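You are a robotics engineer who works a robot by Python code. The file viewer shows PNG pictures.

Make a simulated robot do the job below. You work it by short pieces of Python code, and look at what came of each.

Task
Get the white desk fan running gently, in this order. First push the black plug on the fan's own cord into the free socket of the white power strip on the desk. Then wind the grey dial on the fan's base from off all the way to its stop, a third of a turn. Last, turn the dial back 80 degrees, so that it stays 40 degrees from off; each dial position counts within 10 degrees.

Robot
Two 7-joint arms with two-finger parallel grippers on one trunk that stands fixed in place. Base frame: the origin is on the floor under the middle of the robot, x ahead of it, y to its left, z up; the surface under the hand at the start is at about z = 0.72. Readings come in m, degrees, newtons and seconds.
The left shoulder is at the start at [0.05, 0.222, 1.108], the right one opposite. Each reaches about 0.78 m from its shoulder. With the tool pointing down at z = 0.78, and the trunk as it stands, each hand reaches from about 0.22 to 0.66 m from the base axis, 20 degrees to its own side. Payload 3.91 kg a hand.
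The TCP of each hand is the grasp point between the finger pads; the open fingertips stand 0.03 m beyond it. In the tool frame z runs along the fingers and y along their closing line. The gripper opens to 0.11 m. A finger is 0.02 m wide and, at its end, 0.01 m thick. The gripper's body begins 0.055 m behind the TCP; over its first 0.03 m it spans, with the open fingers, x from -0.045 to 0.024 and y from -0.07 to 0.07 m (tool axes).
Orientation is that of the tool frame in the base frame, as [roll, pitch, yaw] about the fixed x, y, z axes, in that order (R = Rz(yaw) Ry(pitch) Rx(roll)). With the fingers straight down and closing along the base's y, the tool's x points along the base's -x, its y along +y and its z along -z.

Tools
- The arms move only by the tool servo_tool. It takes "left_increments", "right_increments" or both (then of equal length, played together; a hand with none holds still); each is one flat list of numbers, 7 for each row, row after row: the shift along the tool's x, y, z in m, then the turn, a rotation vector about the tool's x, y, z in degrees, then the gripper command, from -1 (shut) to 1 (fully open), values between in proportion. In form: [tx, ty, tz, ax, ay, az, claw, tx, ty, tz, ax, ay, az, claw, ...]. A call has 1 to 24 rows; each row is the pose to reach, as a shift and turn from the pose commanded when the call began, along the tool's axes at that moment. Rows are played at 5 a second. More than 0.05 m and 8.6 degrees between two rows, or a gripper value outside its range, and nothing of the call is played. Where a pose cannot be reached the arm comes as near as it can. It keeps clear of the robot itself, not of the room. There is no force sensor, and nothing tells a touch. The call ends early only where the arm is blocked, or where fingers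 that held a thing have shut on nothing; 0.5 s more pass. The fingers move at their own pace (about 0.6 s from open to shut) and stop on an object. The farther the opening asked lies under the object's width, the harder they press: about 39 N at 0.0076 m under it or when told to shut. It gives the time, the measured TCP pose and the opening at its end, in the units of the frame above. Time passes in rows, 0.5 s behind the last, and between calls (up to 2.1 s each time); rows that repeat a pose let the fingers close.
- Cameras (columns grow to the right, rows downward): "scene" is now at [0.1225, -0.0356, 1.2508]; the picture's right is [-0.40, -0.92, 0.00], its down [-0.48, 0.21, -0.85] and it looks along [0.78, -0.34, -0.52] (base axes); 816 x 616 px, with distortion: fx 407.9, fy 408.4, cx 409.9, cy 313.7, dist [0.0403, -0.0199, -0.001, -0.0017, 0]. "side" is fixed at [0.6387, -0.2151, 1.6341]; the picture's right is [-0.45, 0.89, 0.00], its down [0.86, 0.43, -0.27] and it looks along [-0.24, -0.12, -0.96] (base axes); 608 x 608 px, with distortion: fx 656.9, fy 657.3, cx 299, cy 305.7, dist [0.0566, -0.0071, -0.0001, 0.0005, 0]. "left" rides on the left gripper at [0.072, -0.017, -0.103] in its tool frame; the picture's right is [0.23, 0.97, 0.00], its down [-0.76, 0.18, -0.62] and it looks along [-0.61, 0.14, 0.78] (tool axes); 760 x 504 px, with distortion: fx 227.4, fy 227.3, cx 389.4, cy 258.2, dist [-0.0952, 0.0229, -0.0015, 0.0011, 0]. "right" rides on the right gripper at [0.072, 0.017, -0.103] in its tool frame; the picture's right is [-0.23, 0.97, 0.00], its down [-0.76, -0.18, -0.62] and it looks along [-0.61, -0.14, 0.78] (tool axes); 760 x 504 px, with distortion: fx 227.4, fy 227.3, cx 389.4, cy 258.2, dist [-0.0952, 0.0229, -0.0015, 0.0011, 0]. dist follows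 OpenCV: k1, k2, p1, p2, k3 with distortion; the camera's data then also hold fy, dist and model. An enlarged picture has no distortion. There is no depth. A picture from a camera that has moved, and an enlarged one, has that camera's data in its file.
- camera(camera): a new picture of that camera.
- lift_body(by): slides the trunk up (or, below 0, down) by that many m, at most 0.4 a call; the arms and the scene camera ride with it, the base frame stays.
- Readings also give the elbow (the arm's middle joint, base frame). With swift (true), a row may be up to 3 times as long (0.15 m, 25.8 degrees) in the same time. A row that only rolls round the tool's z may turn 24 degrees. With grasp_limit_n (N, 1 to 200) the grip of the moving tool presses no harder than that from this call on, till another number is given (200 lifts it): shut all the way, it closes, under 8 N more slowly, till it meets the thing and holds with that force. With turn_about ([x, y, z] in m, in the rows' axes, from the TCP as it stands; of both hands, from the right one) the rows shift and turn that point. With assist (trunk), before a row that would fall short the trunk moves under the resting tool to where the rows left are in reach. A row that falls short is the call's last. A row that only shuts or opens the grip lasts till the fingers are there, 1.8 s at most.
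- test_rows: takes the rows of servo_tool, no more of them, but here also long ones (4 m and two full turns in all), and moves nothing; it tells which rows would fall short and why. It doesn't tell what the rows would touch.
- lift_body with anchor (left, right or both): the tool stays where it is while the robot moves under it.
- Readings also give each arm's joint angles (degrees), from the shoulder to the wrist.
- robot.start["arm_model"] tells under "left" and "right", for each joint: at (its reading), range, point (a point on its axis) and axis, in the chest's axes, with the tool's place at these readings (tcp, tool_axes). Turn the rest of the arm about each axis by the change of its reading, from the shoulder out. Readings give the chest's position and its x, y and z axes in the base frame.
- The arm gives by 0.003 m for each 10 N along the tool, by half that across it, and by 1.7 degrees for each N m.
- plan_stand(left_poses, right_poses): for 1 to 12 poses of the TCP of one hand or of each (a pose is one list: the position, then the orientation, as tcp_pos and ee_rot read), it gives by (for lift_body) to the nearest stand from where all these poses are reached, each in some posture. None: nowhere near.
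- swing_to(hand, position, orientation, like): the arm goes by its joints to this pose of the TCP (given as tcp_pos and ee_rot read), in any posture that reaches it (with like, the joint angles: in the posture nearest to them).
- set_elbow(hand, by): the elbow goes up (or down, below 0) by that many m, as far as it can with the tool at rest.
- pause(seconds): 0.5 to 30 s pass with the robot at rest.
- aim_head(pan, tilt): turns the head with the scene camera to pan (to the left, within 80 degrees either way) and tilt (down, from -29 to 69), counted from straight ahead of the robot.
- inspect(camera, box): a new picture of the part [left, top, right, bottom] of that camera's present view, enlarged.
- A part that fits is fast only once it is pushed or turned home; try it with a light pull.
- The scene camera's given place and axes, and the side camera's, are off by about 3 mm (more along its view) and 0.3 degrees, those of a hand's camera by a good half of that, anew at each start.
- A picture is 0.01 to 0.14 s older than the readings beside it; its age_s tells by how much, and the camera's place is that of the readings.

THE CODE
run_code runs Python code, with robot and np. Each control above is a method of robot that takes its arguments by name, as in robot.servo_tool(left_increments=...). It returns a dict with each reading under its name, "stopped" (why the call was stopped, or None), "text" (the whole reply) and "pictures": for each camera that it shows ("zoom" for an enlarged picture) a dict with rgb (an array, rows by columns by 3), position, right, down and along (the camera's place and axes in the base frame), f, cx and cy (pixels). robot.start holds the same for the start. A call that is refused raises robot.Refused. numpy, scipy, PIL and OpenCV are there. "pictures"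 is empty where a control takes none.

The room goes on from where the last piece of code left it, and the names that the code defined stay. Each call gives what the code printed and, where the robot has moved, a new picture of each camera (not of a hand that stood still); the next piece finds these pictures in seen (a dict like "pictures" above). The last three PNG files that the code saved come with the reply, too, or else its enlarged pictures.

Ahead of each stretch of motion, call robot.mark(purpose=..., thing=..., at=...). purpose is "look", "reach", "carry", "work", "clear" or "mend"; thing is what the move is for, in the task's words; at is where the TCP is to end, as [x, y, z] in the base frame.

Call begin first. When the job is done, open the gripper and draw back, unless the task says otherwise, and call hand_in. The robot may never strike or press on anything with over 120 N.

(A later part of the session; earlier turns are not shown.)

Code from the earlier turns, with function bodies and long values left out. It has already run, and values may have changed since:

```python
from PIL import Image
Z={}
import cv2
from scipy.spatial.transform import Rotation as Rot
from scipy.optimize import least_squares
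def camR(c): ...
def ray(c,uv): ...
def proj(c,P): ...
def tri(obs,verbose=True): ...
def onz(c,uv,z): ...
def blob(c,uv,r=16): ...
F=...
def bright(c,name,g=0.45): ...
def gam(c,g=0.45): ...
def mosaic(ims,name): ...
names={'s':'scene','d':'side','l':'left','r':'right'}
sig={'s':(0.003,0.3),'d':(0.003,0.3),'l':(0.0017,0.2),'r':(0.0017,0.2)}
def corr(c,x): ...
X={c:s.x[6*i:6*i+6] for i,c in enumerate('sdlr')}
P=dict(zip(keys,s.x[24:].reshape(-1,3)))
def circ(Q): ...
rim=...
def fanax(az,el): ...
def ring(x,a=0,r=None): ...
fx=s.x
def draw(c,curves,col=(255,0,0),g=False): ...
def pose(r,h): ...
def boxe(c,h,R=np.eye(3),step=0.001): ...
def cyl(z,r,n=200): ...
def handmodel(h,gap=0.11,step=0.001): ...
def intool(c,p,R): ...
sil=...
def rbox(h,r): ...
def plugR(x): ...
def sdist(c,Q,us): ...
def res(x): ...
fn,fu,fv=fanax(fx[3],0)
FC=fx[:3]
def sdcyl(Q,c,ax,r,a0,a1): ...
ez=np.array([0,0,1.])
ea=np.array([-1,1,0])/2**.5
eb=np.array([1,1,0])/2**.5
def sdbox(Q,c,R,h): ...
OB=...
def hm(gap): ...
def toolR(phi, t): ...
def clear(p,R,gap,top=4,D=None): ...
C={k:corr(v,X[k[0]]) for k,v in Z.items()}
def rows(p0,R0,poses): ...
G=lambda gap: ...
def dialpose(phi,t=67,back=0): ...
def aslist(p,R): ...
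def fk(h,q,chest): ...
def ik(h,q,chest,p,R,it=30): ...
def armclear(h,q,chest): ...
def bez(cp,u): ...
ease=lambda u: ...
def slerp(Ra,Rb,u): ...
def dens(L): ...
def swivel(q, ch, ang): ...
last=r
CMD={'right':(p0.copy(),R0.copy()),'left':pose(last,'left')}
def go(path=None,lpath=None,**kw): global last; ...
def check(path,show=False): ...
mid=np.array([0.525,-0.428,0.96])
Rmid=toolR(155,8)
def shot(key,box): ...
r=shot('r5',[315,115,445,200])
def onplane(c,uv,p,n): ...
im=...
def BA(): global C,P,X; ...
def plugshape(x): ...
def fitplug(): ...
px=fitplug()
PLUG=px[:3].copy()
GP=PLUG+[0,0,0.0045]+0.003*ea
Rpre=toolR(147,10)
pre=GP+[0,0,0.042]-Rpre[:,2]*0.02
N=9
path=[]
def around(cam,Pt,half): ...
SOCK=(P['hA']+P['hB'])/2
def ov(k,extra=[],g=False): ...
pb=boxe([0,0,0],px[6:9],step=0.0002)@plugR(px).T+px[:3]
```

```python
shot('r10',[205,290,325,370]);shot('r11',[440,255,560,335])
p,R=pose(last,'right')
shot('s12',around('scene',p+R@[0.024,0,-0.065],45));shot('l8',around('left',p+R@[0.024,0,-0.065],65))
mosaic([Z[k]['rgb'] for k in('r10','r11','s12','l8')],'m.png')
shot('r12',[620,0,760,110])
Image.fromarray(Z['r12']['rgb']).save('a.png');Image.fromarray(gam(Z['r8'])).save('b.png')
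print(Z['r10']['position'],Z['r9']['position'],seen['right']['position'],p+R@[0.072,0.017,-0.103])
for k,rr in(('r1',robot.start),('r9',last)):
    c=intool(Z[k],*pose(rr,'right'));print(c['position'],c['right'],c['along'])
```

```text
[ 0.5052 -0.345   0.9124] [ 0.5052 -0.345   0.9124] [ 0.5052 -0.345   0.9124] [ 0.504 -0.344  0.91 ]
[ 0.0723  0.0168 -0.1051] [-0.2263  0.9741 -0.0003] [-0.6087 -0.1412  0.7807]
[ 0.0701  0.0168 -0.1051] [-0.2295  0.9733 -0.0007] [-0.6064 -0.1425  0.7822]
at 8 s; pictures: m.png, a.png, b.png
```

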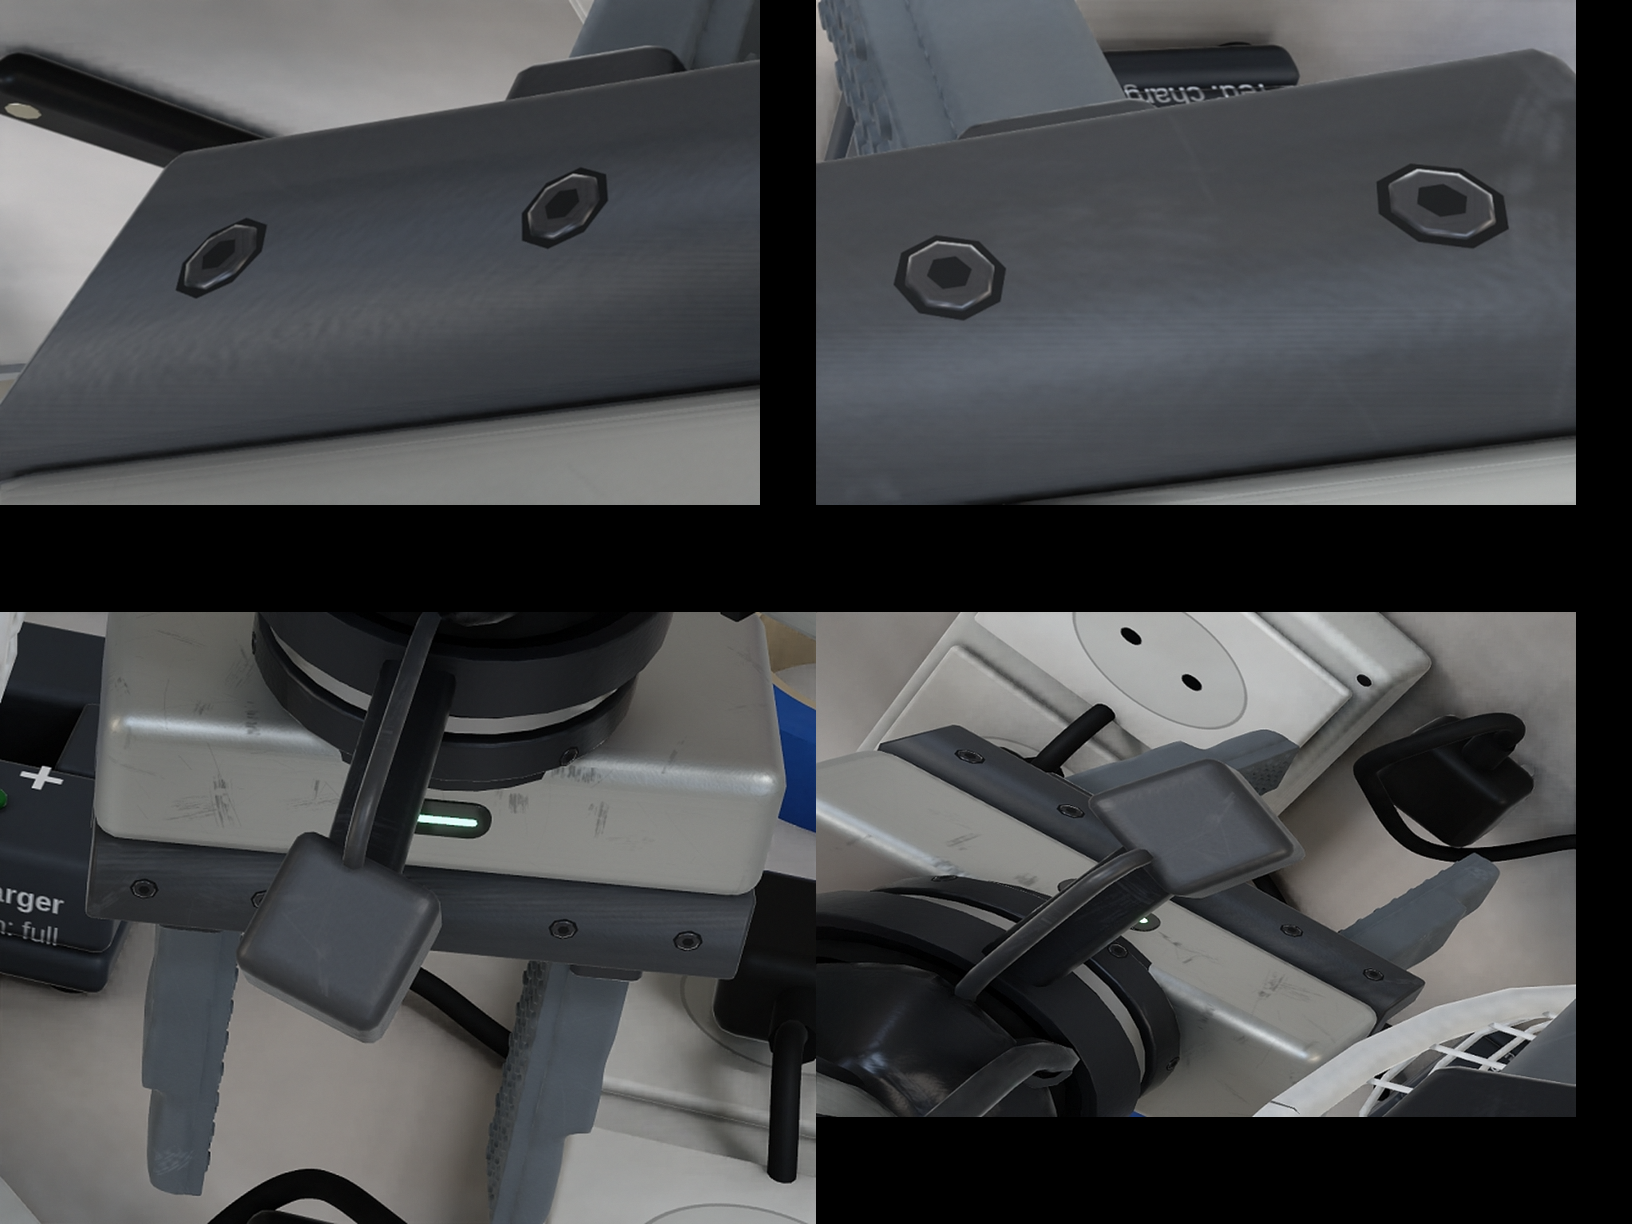

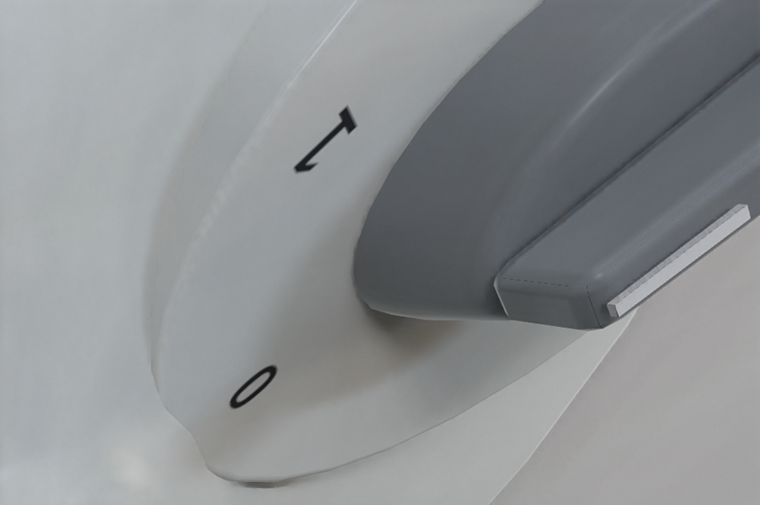

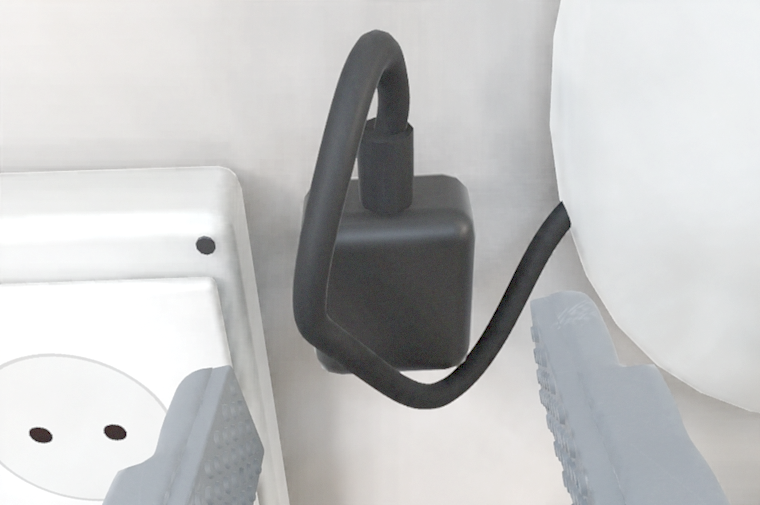

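```python
ST={0:pose(robot.start,'right'),1:(mid,Rmid),2:CMD['right']}
for k,j in(('r1',0),('r5',1),('r9',2)):
    c=intool(Z[k],*ST[j]);print(c['position'],c['right'],c['along'])
for k in('l1','l7','s1','s11'): print(k,Z[k]['position'],Z[k]['right'],Z[k]['along'])
def blob2(c,uv,r=30):
    g=c['rgb'].astype(float).mean(2);u,v=int(round(uv[0])),int(round(uv[1]))
    v0=max(0,v-r);u0=max(0,u-r);p=g[v0:v+r+1,u0:u+r+1]
    lo=np.percentile(p,1);hi=np.percentile(p,60)
    n,l,st,ce=cv2.connectedComponentsWithStats((p<lo+0.42*(hi-lo)).astype(np.uint8))
    ce=ce+[u0,v0];ok=[i for i in range(1,n) if st[i,4]>25]
    return ce[min(ok,key=lambda i:np.linalg.norm(ce[i]-uv))]
for k,ns in(('r9',['hA','hB','sA','sB']),('r8',['hA','hB','sA']),('s11',['hA','sA']),('l7',['hA','hB','sA']),('l8',['hA','hB','sA'])):
    for n in ns: F[n][k]=blob2(C[k],proj(C[k],P[n])[0])
F['plus']['s12']=(40.5,165.5);F['n0']['r12']=(253.5,386.5);F['n1']['r12']=(326,140);F['po']['r12']=(617,311);F['pi']['r12']=(748,212)
TF={'k0':{'r10':(218,254),'s12':(687.5,328.5),'l8':(152.5,144.5)},'k1':{'r10':(562,203.5),'s12':(563,316.5),'l8':(254,198)},
'k2':{'r11':(132.5,271.5),'l8':(475.5,316.5)},'k3':{'r11':(626,200),'s12':(143.5,276),'l8':(557,361)}}
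stop={k:0 for k in Z}
for k in('r5','r6','r7'):stop[k]=1
for k in('r8','r9','r10','r11','r12','s11','s12','l7','l8'):stop[k]=2
Rn=camR(intool(Z['r1'],*ST[0]))
def BA2():
    global P,C,TP,MT,TK,SOL
    keys=list(F);grp=sorted({(k[0],stop[k]) for k in Z if k[0] in 'sl'});sts=sorted(ST)
    P0=np.array([P[n] if n in P else tri([(C[k],uv) for k,uv in F[n].items()],False) for n in keys])
    def unpack(x):
        i=0;Xc={}
        for c in 'sdlr': Xc[c]=x[i:i+6];i+=6
        E={}
        for g in grp: E[g]=x[i:i+6];i+=6
        T={}
        for j in sts: T[j]=x[i:i+6];i+=6
        kk=x[i:i+4];i+=4
        return Xc,E,T,kk,dict(zip(keys,x[i:].reshape(-1,3)))
    def tp(T,j): return ST[j][0]+T[j][:3],Rot.from_rotvec(T[j][3:]).as_matrix()@ST[j][1]
    def cam(k,Xc,E,T):
        if k[0]=='r':
            p,R=tp(T,stop[k]);c=dict(Z[k]);c['position']=p+R@(np.array([0.072,0.017,-0.103])+Xc['r'][:3])
            c['right'],c['down'],c['along']=Rot.from_rotvec(Xc['r'][3:]).as_matrix()@Rn@R.T;return c
        return corr(Z[k],Xc[k[0]]+E.get((k[0],stop[k]),0))
    def tk(kk): return {'k0':[kk[0],-kk[3],kk[1]],'k1':[kk[0],-kk[2],kk[1]],'k2':[kk[0],kk[2],kk[1]],'k3':[kk[0],kk[3],kk[1]]}
    def res(x):
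        Xc,E,T,kk,Q=unpack(x);r=[];cc={}
        def add(k,Pw,uv,s):
            if k not in cc: cc[k]=cam(k,Xc,E,T)
            c=cc[k];q=np.array([c['right'],c['down'],c['along']])@(Pw-c['position'])
            r.extend((q[:2]-q[2]*(np.array(uv)-[c['cx'],c['cy']])/c['f'])/s)
        for n in keys:
            for k,uv in F[n].items(): add(k,Q[n],uv,0.00012 if n[0] in 'hs' else 0.0004)
        K=tk(kk)
        for n in TF:
            for k,uv in TF[n].items():
                p,R=tp(T,stop[k]);add(k,p+R@K[n],uv,0.00006 if k[0]=='r' else 0.0002)
        for c in Xc:
            r+=list(Xc[c][:3]/(sig[c][0]/1.2))+list(Xc[c][3:]/np.radians(sig[c][1]))
        for g in E: r+=list(E[g][:3]/0.0008)+list(E[g][3:]/np.radians(0.1))
        for j in T: r+=list(T[j][:3]/(0.0015 if j==1 else 0.0008))+list(T[j][3:]/np.radians(0.2))
        for a in ['sB','sC','sD']: r.append((Q[a][2]-Q['sA'][2])/0.0001)
        for a,b in(('c1','c2'),('n0','n1'),('n1','n2'),('hA','hB')): r.append((Q[a][2]-Q[b][2])/0.0001)
        return np.array(r)
    s=least_squares(res,np.r_[np.zeros(24+6*len(grp)+6*len(sts)),0.023,-0.064,0.027,0.049,P0.ravel()],x_scale=0.001,max_nfev=12)
    Xc,E,T,kk,P=unpack(s.x);SOL=(Xc,E,T);TK=tk(kk)
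    C={k:cam(k,Xc,E,T) for k in Z};TP={j:tp(T,j) for j in sts}
    print(s.cost,len(s.fun),kk)
    for c in Xc: print(c,Xc[c][:3]*1000,np.degrees(Xc[c][3:]))
    for j in T: print('T',j,T[j][:3]*1000,np.degrees(T[j][3:]))
    print({n:P[n] for n in('hA','hB','sA','c1','n0','n1','n2','pi','po')})
BA2()
sil['r8']=[(420,175),(445,175),(460,180),(468,192),(474,232),(473,290),(469,345),(460,362),(440,368),(400,370),(340,372),(325,367),(318,352),(305,200),(302,215)]
px=fitplug();PLUG=px[:3].copy();SOCK=(P['hA']+P['hB'])/2
print('strip yaw',np.degrees(np.arctan2(*(P['sA']-P['sB'])[1::-1])),np.linalg.norm(P['hA']-P['hB']))
print('strip edge b',(onz(C['r8'],(243,190),P['sA'][2]-0.002)-PLUG)@eb,(onz(C['r8'],(262,330),P['sA'][2]-0.002)-PLUG)@eb)
print(circ([P['n0'],P['n1'],P['n2']]))
```

```text
[ 0.0723  0.0168 -0.1051] [-0.2263  0.9741 -0.0003] [-0.6087 -0.1412  0.7807]
[ 0.0727  0.0153 -0.1057] [-0.2242  0.9746  0.0009] [-0.6059 -0.1401  0.7831]
[ 0.0699  0.0152 -0.1059] [-0.2262  0.9741 -0.0022] [-0.6042 -0.1386  0.7846]
l1 [ 0.3232 -0.0946  1.1541] [-0.2281  0.9736 -0.0001] [ 0.6083  0.1425 -0.7808]
l7 [ 0.3232 -0.0946  1.1541] [-0.2282  0.9736 -0.0002] [ 0.6084  0.1425 -0.7807]
s1 [ 0.1225 -0.0356  1.2508] [-0.3966 -0.918   0.    ] [ 0.7841 -0.3388 -0.52  ]
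s11 [ 0.1226 -0.0356  1.2536] [-0.3966 -0.918   0.    ] [ 0.7841 -0.3388 -0.52  ]
10.908233354251667 233 [ 0.0232 -0.0647  0.0252  0.0459]
s [-1.0786  0.4842  1.6353] [ 0.0223 -0.0242  0.0577]
d [-0.036   0.1716 -0.7965] [ 0.2278 -0.0253  0.1268]
l [ 0.3491 -0.1461  1.6836] [ 0.0067 -0.0225 -0.18  ]
r [ 0.6124 -0.2438 -1.6254] [-0.1147  0.0641  0.0268]
T 0 [-0.1036  0.072   0.2962] [-0.0451 -0.0777  0.0402]
T 1 [-0.4943  0.2831  0.8081] [0.0279 0.0126 0.1318]
T 2 [-0.2094 -0.3982 -0.0222] [0.1691 0.1288 0.1572]
{'hA': array([ 0.5575, -0.4894,  0.7517]), 'hB': array([ 0.5441, -0.5028,  0.7517]), 'sA': array([ 0.5451, -0.4325,  0.7476]), 'c1': array([ 0.6406, -0.0955,  0.7201]), 'n0': array([ 0.6411, -0.2452,  0.7566]), 'n1': array([ 0.6153, -0.2381,  0.7566]), 'n2': array([ 0.6084, -0.2125,  0.7566]), 'pi': array([ 0.6355, -0.2249,  0.7836]), 'po': array([ 0.6378, -0.2332,  0.7834])}
[ 0.5787 -0.4101  0.7505] [ -0.7364  -2.6417 136.4668] [0.0196 0.018  0.0122 0.0061 0.012 ] 1.4747112411106549
strip yaw 45.062575285563554 0.01899790068259305
strip edge b -0.030122081559809038 -0.030562849172790417
(array([ 0.6344, -0.2192]), np.float64(0.026830418442369178))
at 8 s; pictures: none, as the robot has not moved
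```

```python
def res(x):
    Q=ring(x);r=[]
    for k,us in rim.items():
        p=proj(C[k],Q)
        for u in us: r.append(np.linalg.norm(p-u,axis=1).min())
    return r
fx=least_squares(res,fx,x_scale=[.01,.01,.01,.1,.1,.01]).x;print(fx);fn,fu,fv=fanax(fx[3],0);FC=fx[:3]
DESK=0.720;SC=(P['sA']+P['sB']+P['sC']+P['sD'])/4
OB['strip']=lambda Q:sdbox(Q,np.r_[SC[:2],0.7338],np.c_[ea,eb,ez],np.array([0.104,0.0465,0.0138]))
GP=PLUG+[0,0,0.0042]+0.0025*ea
N=9;path=[];G0=CMD['right'][0]+Rpre[:,2]*0.02
for i in range(1,N+1):
    u=ease(i/N);R=toolR(147+(135.2-147)*ease(i/(N-2)),10)
    Pt=G0+(GP-G0)*u;Pt[:2]=G0[:2]+(GP-G0)[:2]*ease(i/5)
    path.append((Pt-R[:,2]*0.02,R,G(0.054 if i<5 else 0.0465)))
w=check(path,True)
robot.mark(purpose='reach',thing="the black plug on the fan's cord",at=[float(v) for v in path[-1][0]])
go(path)
shot('r13',around('right',PLUG,130));shot('s13',around('scene',PLUG,40))
mosaic([gam(Z['r13']),gam(Z['s13'])],'m.png')
```

```text
[ 0.6402 -0.2459  0.9847  1.832   0.0034  0.1304]
[ 0.5705 -0.4053  0.8188] [  65.   45.  -63.   59. -116.   81. -136.] 0.0 [(16.0, 'wrist-cage'), (22.3, 'wrist-motor')] [(23, 'fore-cage')] [ 0.2566 -0.4187  1.0234]
[ 0.5715 -0.4055  0.8148] [  65.   44.  -63.   58. -117.   80. -134.] 0.0 [(15.7, 'wrist-cage'), (20.1, 'wrist-motor')] [(22, 'fore-cage')] [ 0.2582 -0.4164  1.022 ]
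[ 0.5728 -0.4058  0.8088] [  64.   43.  -63.   56. -117.   80. -132.] 0.0 [(15.4, 'wrist-cage'), (17.6, 'wrist-motor')] [(21, 'fore-cage')] [ 0.2603 -0.413   1.0197]
[ 0.5739 -0.406   0.8013] [  64.   42.  -63.   55. -118.   79. -130.] 0.0 [(14.9, 'wrist-cage'), (15.1, 'wrist-motor')] [(20, 'fore-cage')] [ 0.2625 -0.4092  1.017 ]
[ 0.5743 -0.406   0.7933] [  64.   41.  -63.   53. -118.   78. -128.] 0.0 [(13.0, 'wrist-motor'), (14.4, 'wrist-cage')] [(19, 'fore-cage')] [ 0.2642 -0.4057  1.014 ]
[ 0.5744 -0.4059  0.7858] [  63.   41.  -64.   52. -119.   78. -127.] 0.0 [(7.1, 'fing-strip'), (12.5, 'wrist-motor')] [(18, 'fore-cage')] [ 0.2654 -0.4028  1.0111]
[ 0.5744 -0.4059  0.7798] [  63.   40.  -64.   51. -119.   77. -126.] 0.0 [(1.5, 'fing-strip'), (10.1, 'fing-base')] [(18, 'fore-cage')] [ 0.266  -0.4007  1.0088]
[ 0.5744 -0.4059  0.7758] [  62.   40.  -64.   51. -119.   76. -127.] 0.0 [(1.2, 'fing-strip'), (8.1, 'fing-base')] [(18, 'fore-cage')] [ 0.2664 -0.3995  1.0074]
[ 0.5744 -0.4059  0.7744] [  62.   40.  -64.   50. -119.   76. -127.] 0.0 [(1.2, 'fing-strip'), (7.8, 'fing-base')] [(17, 'fore-cage')] [ 0.2665 -0.3991  1.0069]
[(1.2, 'fing-strip'), (7.8, 'fing-base'), (12.5, 'wrist-motor'), (13.9, 'wrist-cage'), (16.2, 'cam-cage'), (17, 'fore-cage'), (21, 'fore-motor')]
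time: 10.4
left_tcp_pos: [0.3961, -0.076, 1.0503]
left_ee_rot: [180.0, 0.1, -180.0]
left_finger_gap: 0.11
left_joint angles: [103.4, -0.4, -81.1, 79.7, -78.2, 100.8, -97.7]
left_elbow: [0.34, 0.2002, 1.1864]
right_tcp_pos: [0.5727, -0.4038, 0.7758]
right_ee_rot: [179.8, 10.1, 135.1]
right_finger_gap: 0.047
right_joint angles: [62.2, 40.4, -64.0, 51.4, -118.8, 76.4, -126.0]
right_elbow: [0.2666, -0.3996, 1.0055]
right joints allow a turn about the tool's z of: [310.0, -40.0]
trunk travel left (down, up): [-0.353, 0.13]
chest position: [-0.0001, 0.0, 1.1108]
chest axes: [[1.0, 0.0, 0.0], [0.0, 1.0, 0.0], [0.0, 0.0, 1.0]]
head pan, tilt: [-23.4, 31.3]
right err mm [-1.7  2.1  1.4] deg [ 0.07 -0.21 -0.07]
at 10 s; pictures: scene, right, side, m.png
```

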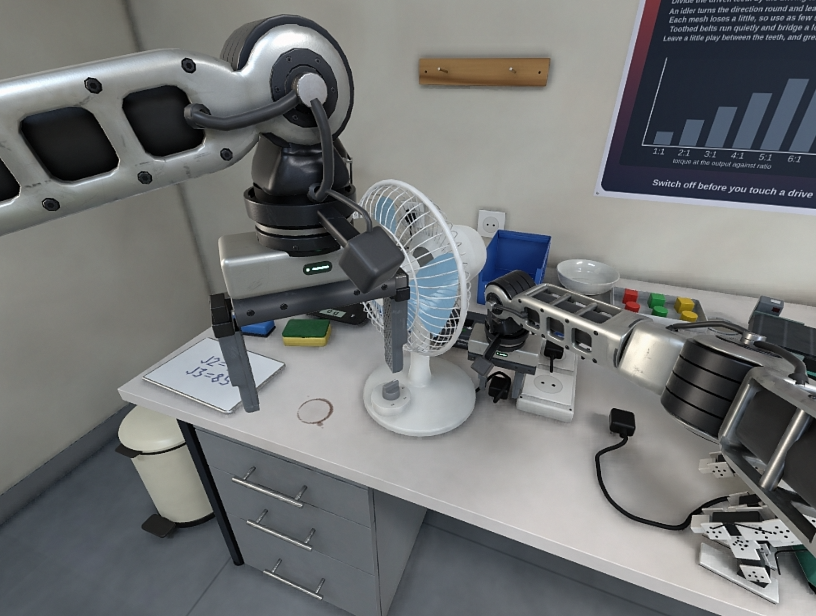

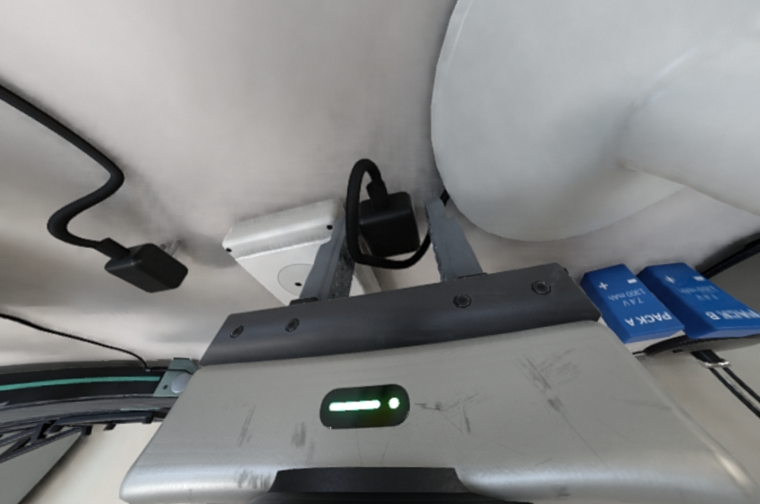

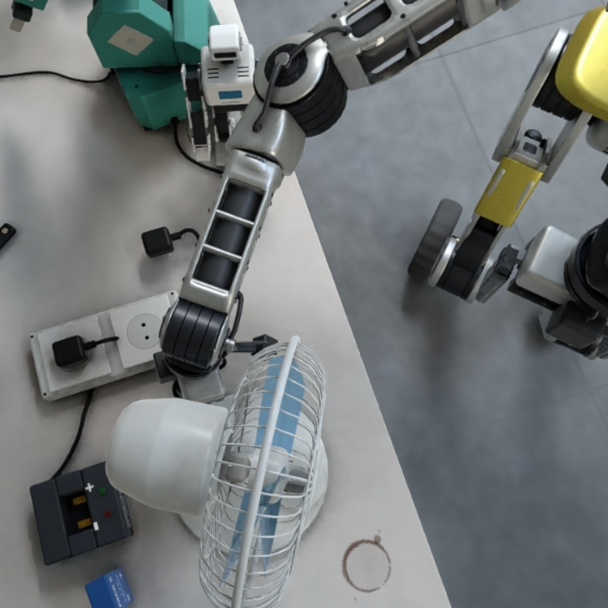

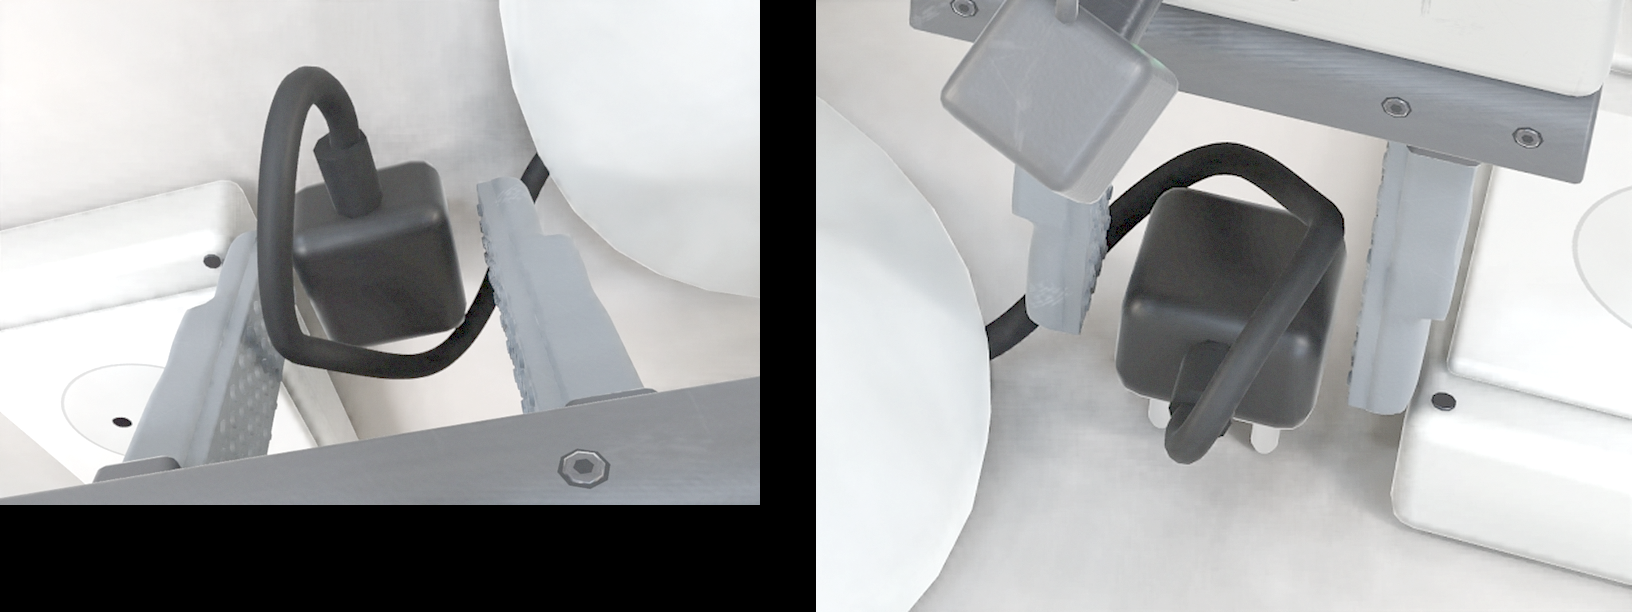

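```python
Xc,E,T=SOL
X['s']=Xc['s']+E[('s',2)];X['l']=Xc['l']+E[('l',2)];X['d']=Xc['d']
MP=np.array([0.072,0.017,-0.103])+Xc['r'][:3];MR=Rot.from_rotvec(Xc['r'][3:]).as_matrix()@Rn
def rcam(k,p,R):
    c=dict(Z[k]);c['position']=p+R@MP;c['right'],c['down'],c['along']=MR@R.T;return c
def locate(wobs,tobs):
    pm,Rm=pose(last,'right')
    def f(x): return pm+x[:3],Rot.from_rotvec(x[3:]).as_matrix()@Rm
    def res(x):
        p,R=f(x);r=[]
        for k,n,uv in wobs:
            c=rcam(k,p,R);r+=list((proj(c,P[n])[0]-uv)/c['f']*((P[n]-c['position'])@c['along'])/0.0001)
        for k,n,uv in tobs:
            c=C[k];w=p+R@TK[n];r+=list((proj(c,w)[0]-uv)/c['f']*((w-c['position'])@c['along'])/0.0002)
        return np.r_[r,x[:3]/0.002,x[3:]/np.radians(0.2)]
    s=least_squares(res,np.zeros(6),x_scale=0.001);p,R=f(s.x)
    print('vs reading',s.x[:3]*1000,np.degrees(s.x[3:]),'vs cmd',1000*(p-CMD['right'][0]),np.degrees(Rot.from_matrix(R@CMD['right'][1].T).as_rotvec()),'res',np.round(s.fun,1));return p,R
print('scene check',proj(C['s13'],P['sA']),blob2(C['s13'],(627,401)))
shot('r14',[205,190,355,300])
p,R=pose(last,'right');wobs=[('r14',n,blob2(Z['r14'],proj(rcam('r14',p,R),P[n])[0],40)) for n in('sA','sB','hB')];print(wobs)
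p,R=locate(wobs,[('s13','k0',(711,137.5)),('s13','k1',(579.5,106.5)),('s13','k3',(147,6))])
d=p+R[:,2]*0.02-PLUG;print('grip a,b,z',1000*d@ea,1000*d@eb,1000*d[2])
pG,RG=p,R
Image.fromarray(draw(rcam('r13',p,R),[boxe([0,0,0],px[6:9],step=0.0002)@plugR(px).T+px[:3]],g=True)).save('a.png')
```

```text
scene check [[617.0163 402.283 ]] [626.9063 401.0854]
[('r14', 'sA', array([620.7069, 178.3506])), ('r14', 'sB', array([154.0757, 276.2729])), ('r14', 'hB', array([479.7441, 427.3916]))]
vs reading [ 0.6326 -1.087   0.0104] [ 0.4994 -0.1951  0.2835] vs cmd [-1.11    0.9842  1.4174] [ 0.5691 -0.4044  0.2176] res [ 2.4 -2.1 -0.6  0.1 -0.2  0.9 -1.3  0.9 -1.3  0.8 -1.3 -0.9  0.3 -0.5
  0.   2.5 -1.   1.4]
grip a,b,z 4.021373958705641 0.16089740289426166 5.611998764476822
at 10 s; pictures: a.png
```

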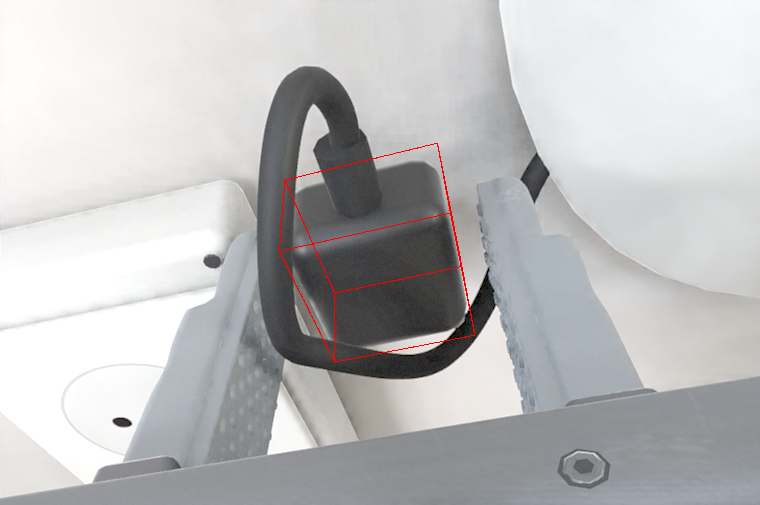

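```python
C['s13']=corr(Z['s13'],X['s']);print(Z['s13']['position'],Z['s11']['position'])
print('scene check',proj(C['s13'],P['sA']),blob2(C['s13'],(627,401)))
p,R=locate(wobs,[('s13','k0',(711,137.5)),('s13','k1',(579.5,106.5)),('s13','k3',(147,6))])
d=p+R[:,2]*0.02-PLUG;print('grip a,b,z',1000*d@ea,1000*d@eb,1000*d[2])
pG,RG=p,R
```

```text
[ 0.1225 -0.0356  1.2536] [ 0.1226 -0.0356  1.2536]
scene check [[627.0053 401.14  ]] [626.9063 401.0854]
vs reading [ 1.1629 -0.797  -0.6793] [0.0247 0.0642 0.0251] vs cmd [-0.5797  1.2742  0.7277] [ 0.0938 -0.1455 -0.0401] res [-1.4  0.2  0.8 -0.3 -0.1  0.   0.5 -0.   0.3  0.3  0.4  0.3  0.6 -0.4
 -0.3  0.1  0.3  0.1]
grip a,b,z 3.7982747426260746 0.5468218513712972 4.930083606370039
at 10 s; pictures: none, as the robot has not moved
```

```python
pc,Rc=CMD['right'];pc=pc-0.001*ea-0.0005*eb
go([(pc,Rc,-1),(pc,Rc,-1),(pc,Rc,-1)])
shot('r15',around('right',PLUG,90));shot('s14',around('scene',PLUG,40));shot('r16',[205,190,355,300]);shot('l9',around('left',PLUG,50))
mosaic([gam(Z['r15']),gam(Z['s14']),Z['r16']['rgb'],gam(Z['l9'])],'m.png')
```

```text
time: 11.1
left_tcp_pos: [0.3961, -0.076, 1.0503]
left_ee_rot: [180.0, 0.1, -180.0]
left_finger_gap: 0.11
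left_joint angles: [103.4, -0.4, -81.1, 79.7, -78.2, 100.8, -97.7]
left_elbow: [0.34, 0.2002, 1.1864]
right_tcp_pos: [0.5746, -0.4065, 0.7751]
right_ee_rot: [179.9, 10.0, 135.1]
right_finger_gap: 0.035
right_joint angles: [62.4, 40.1, -64.0, 50.7, -118.8, 76.3, -126.4]
right_elbow: [0.268, -0.3982, 1.01]
right joints allow a turn about the tool's z of: [310.0, -40.0]
trunk travel left (down, up): [-0.353, 0.13]
chest position: [-0.0001, 0.0, 1.1108]
chest axes: [[1.0, 0.0, -0.0001], [0.0, 1.0, 0.0], [0.0001, 0.0, 1.0]]
head pan, tilt: [-23.4, 31.3]
right err mm [-0.2  0.4  0.7] deg [ 0.07 -0.07 -0.08]
at 11 s; pictures: scene, right, side, m.png
```

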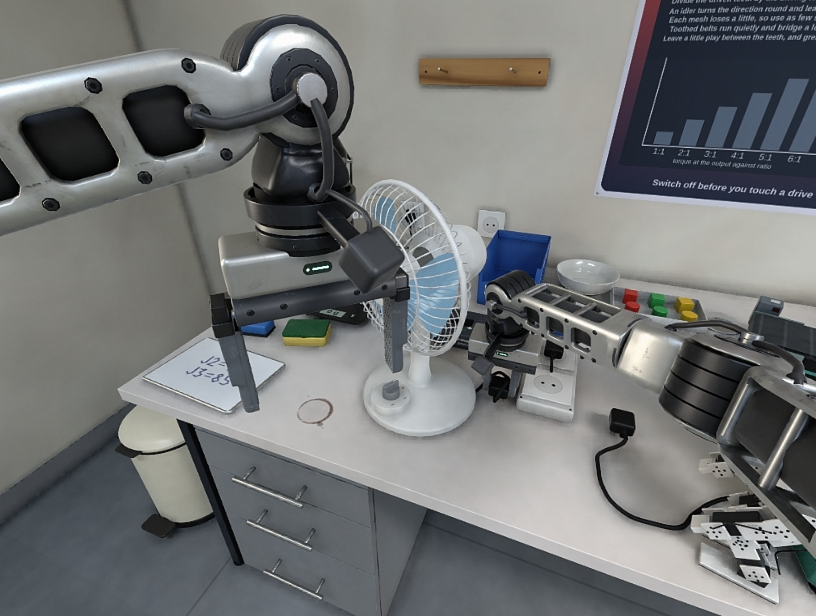

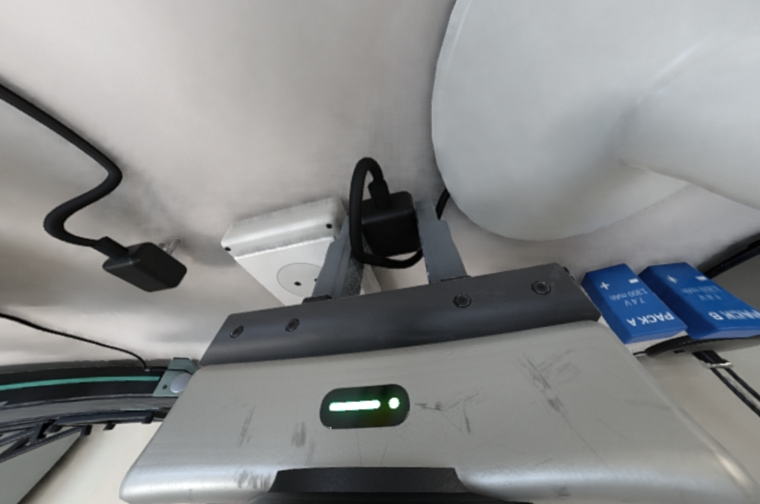

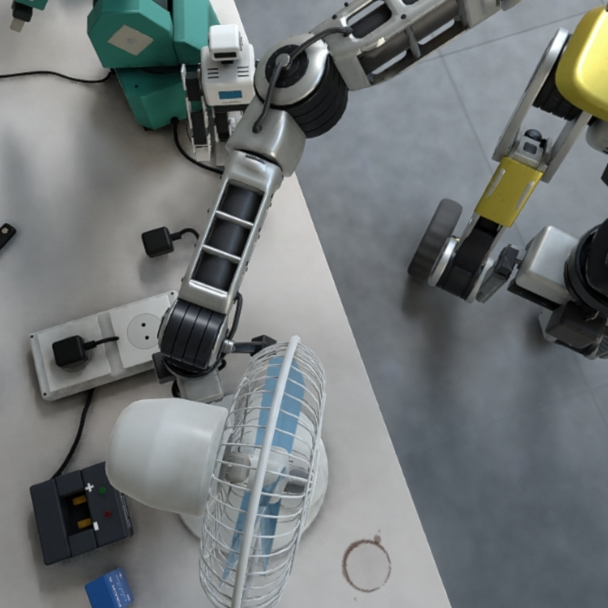

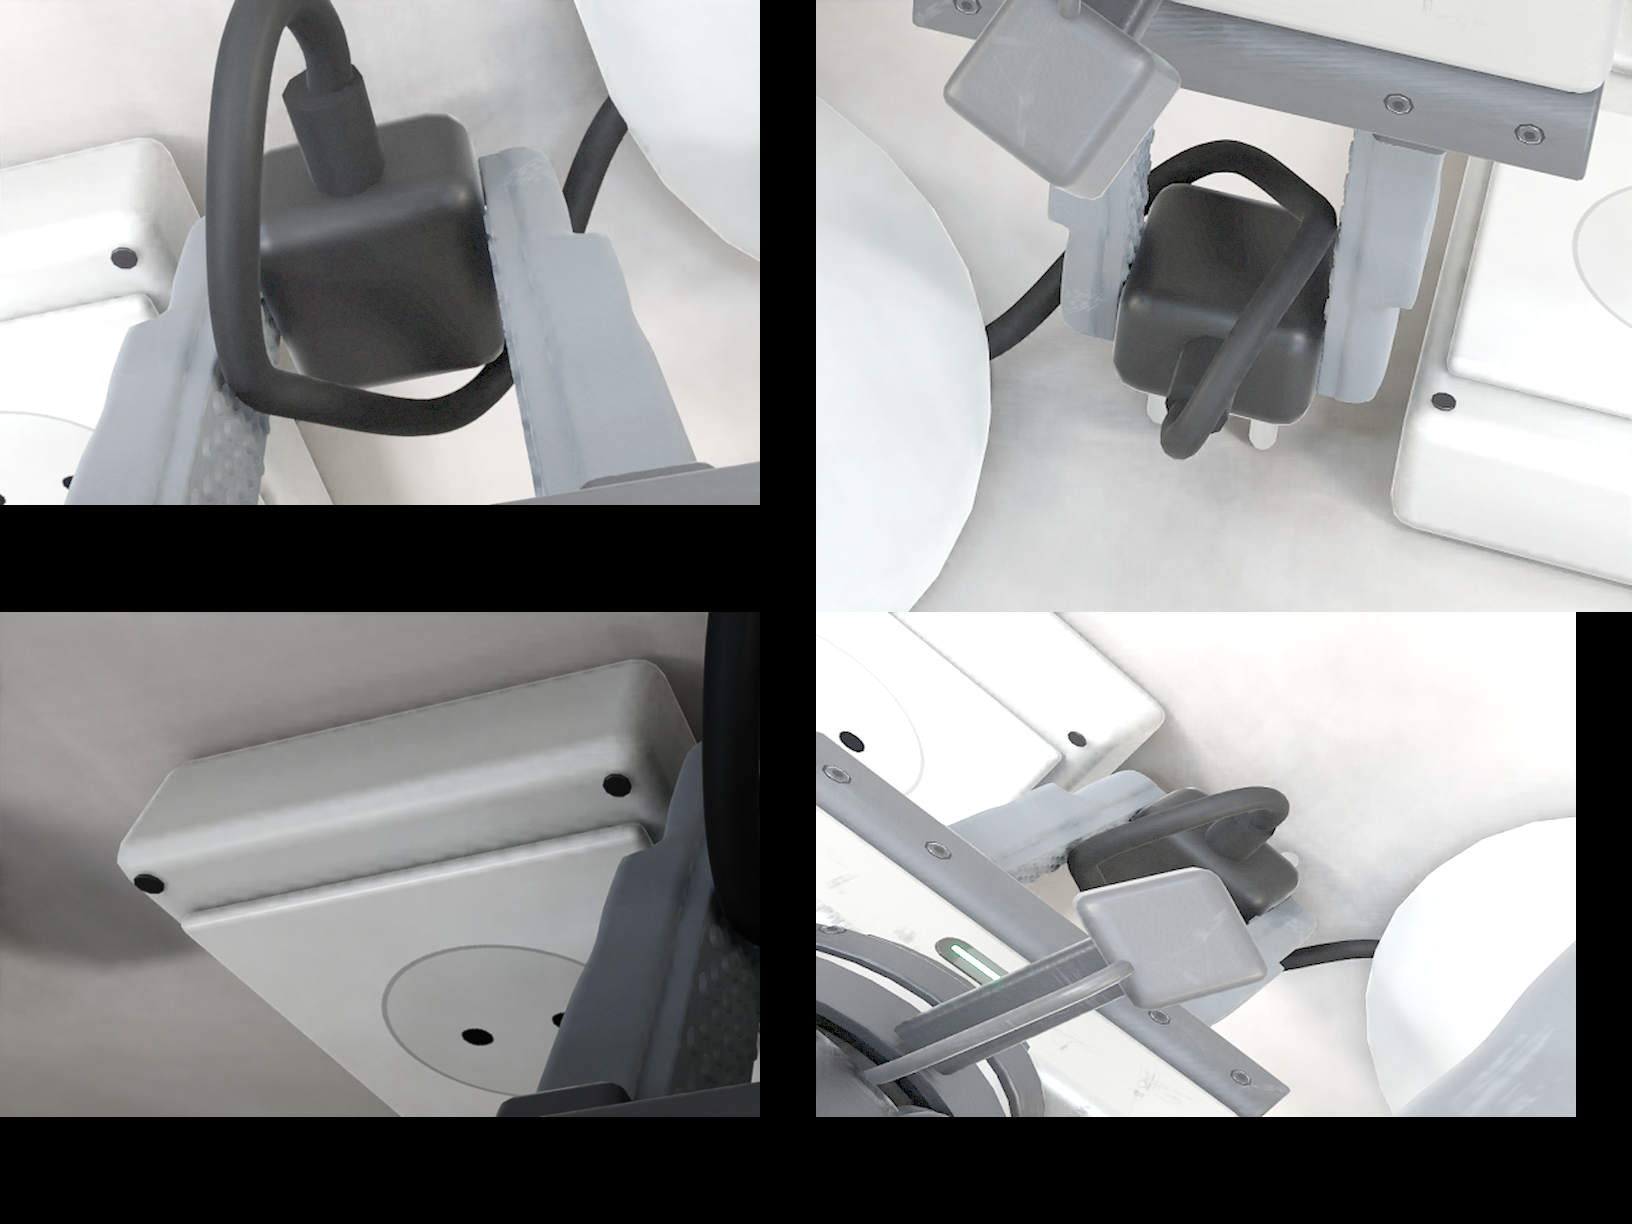

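```python
p,R=pose(last,'right');wobs=[('r16',n,blob2(Z['r16'],proj(rcam('r16',p,R),P[n])[0],40)) for n in('sA','sB','hB')]
pG,RG=locate(wobs,[('s14','k0',(713,133.5)),('s14','k1',(582,103)),('l9','k0',(19.5,161.5)),('l9','k1',(122,237.5)),('l9','k3',(424.5,465))])
pinA=tri([(C['s14'],(344,409.5)),(C['l9'],(474,248))])
for z in(0.7224,0.7230): print(onz(C['s14'],(344,409.5),z),onz(C['s14'],(446.5,435.5),z))
print('before',onz(C['s13'],(346,414),0.7224),onz(C['s13'],(448.5,439.5),0.7224),PLUG)
TIP=(onz(C['s14'],(344,409.5),0.7226)+onz(C['s14'],(446.5,435.5),0.7226))/2
tipT=RG.T@(TIP-pG);print('tip in tool',tipT)
dS=SOCK-TIP;dS[2]=0.7517+0.008-0.7202;print(dS,dS@ea,dS@eb)
pc,Rc=CMD['right'];N=12;path=[]
dh=np.r_[dS[:2],0]
for i in range(1,N+1):
    u=ease(i/N);d=bez([[0,0,0],[0,0,0.035],dh*0.15+[0,0,0.058],dh+[0,0,0.055],dS],u)
    Rz=Rot.from_euler('z',0,degrees=True).as_matrix()
    path.append((pc+d,Rc,G(0.035)))
    pins=np.array([TIP+d+s*0.0095*eb for s in(-1,1)]);print(np.round(1000*np.array([d@ea,d@eb,d[2]])),round(1000*(OB['strip'](pins).min()-0.0024),1),clear(pc+d,Rc,0.035,2))
w=check(path)
```

```text
vs reading [ 0.2337  0.682  -0.4718] [-0.0345  0.0354 -0.0445] vs cmd [0.0376 1.1139 0.2352] [ 0.0352 -0.0341 -0.1271] res [-0.4 -0.2  0.4 -0.1 -0.3  0.2 -0.2  0.1 -0.5  0.2  0.4  0.  -0.5  0.2
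 -0.5 -0.9  0.1  0.3 -0.2 -0.2  0.2 -0.2]
[ 0.5871 -0.4041  0.72  ] res mm [np.float64(0.18), np.float64(0.18)]
[ 0.5851 -0.4027  0.7224] [ 0.5717 -0.4162  0.7224]
[ 0.5845 -0.4023  0.723 ] [ 0.5712 -0.4158  0.723 ]
before [ 0.5839 -0.4024  0.7224] [ 0.5707 -0.416   0.7224] [ 0.5787 -0.4101  0.7505]
tip in tool [ 0.0042 -0.0001  0.0521]
[-0.0275 -0.0868  0.0395] -0.04196096857111313 -0.08080054558048241
[-0. -0.  2.] 22.8 [(6.4, 'fing-strip'), (13.6, 'wrist-motor')]
[-0. -0.  9.] 22.4 [(7.6, 'fing-strip'), (12.7, 'wrist-motor')]
[-1. -2. 19.] 20.8 [(13.1, 'wrist-motor'), (13.8, 'cam-cage')]
[-3. -7. 30.] 16.7 [(11.4, 'cam-cage'), (16.9, 'wrist-motor')]
[ -8. -16.  40.] 15.0 [(16.2, 'cam-cage'), (22.8, 'wrist-motor')]
[-15. -30.  47.] 19.3 [(28.0, 'cam-cage'), (32.0, 'wrist-motor')]
[-24. -47.  50.] 22.5 [(42.9, 'wrist-motor'), (43.6, 'cam-cage')]
[-32. -62.  50.] 22.2 [(45.1, 'fing-strip'), (53.8, 'wrist-motor')]
[-38. -73.  47.] 19.4 [(42.3, 'fing-strip'), (63.2, 'wrist-motor')]
[-41. -79.  43.] 15.9 [(38.8, 'fing-strip'), (66.4, 'fing-desk')]
[-42. -81.  41.] 13.1 [(36.0, 'fing-strip'), (63.6, 'fing-desk')]
[-42. -81.  40.] 12.1 [(35.0, 'fing-strip'), (62.6, 'fing-desk')]
[(6.4, 'fing-strip'), (11.4, 'cam-cage'), (12.7, 'wrist-motor'), (14.5, 'fing-base'), (15, 'upper-toyhead'), (15.0, 'wrist-cage'), (17, 'fore-toyhead')]
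at 11 s; pictures: none, as the robot has not moved
```

```python
path=[(p,R,-1) for p,R,g in path]
robot.mark(purpose='carry',thing="the black plug on the fan's cord",at=[float(v) for v in path[-1][0]])
go(path)
shot('r17',around('right',SOCK+[0,0,0.02]+0.01*ea,130));shot('s15',around('scene',SOCK+[0,0,0.03],42));shot('l10',around('left',SOCK+[0,0,0.03],55));shot('s16',around('scene',SOCK+[0,0,0.01],22))
mosaic([Z['r17']['rgb'],Z['s15']['rgb'],Z['l10']['rgb'],Z['s16']['rgb']],'m.png')
```

```text
time: 13.7
left_tcp_pos: [0.3966, -0.0761, 1.0501]
left_ee_rot: [180.0, 0.0, -180.0]
left_finger_gap: 0.11
left_joint angles: [103.4, -0.4, -81.1, 79.7, -78.2, 100.8, -97.7]
left_elbow: [0.34, 0.2002, 1.1864]
right_tcp_pos: [0.5473, -0.4904, 0.8136]
right_ee_rot: [179.5, 9.6, 135.5]
right_finger_gap: 0.035
right_joint angles: [64.0, 50.0, -61.9, 51.1, -113.7, 78.2, -136.9]
right_elbow: [0.2402, -0.4409, 1.0308]
right joints allow a turn about the tool's z of: [320.0, -30.0]
trunk travel left (down, up): [-0.353, 0.13]
chest position: [0.0004, -0.0001, 1.1109]
chest axes: [[1.0, 0.0, -0.0006], [0.0, 1.0, 0.0001], [0.0006, -0.0001, 1.0]]
head pan, tilt: [-23.4, 31.3]
right err mm [-0.   3.3 -0.3] deg [ 0.63 -0.06  0.39]
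at 14 s; pictures: scene, right, side, m.png
```

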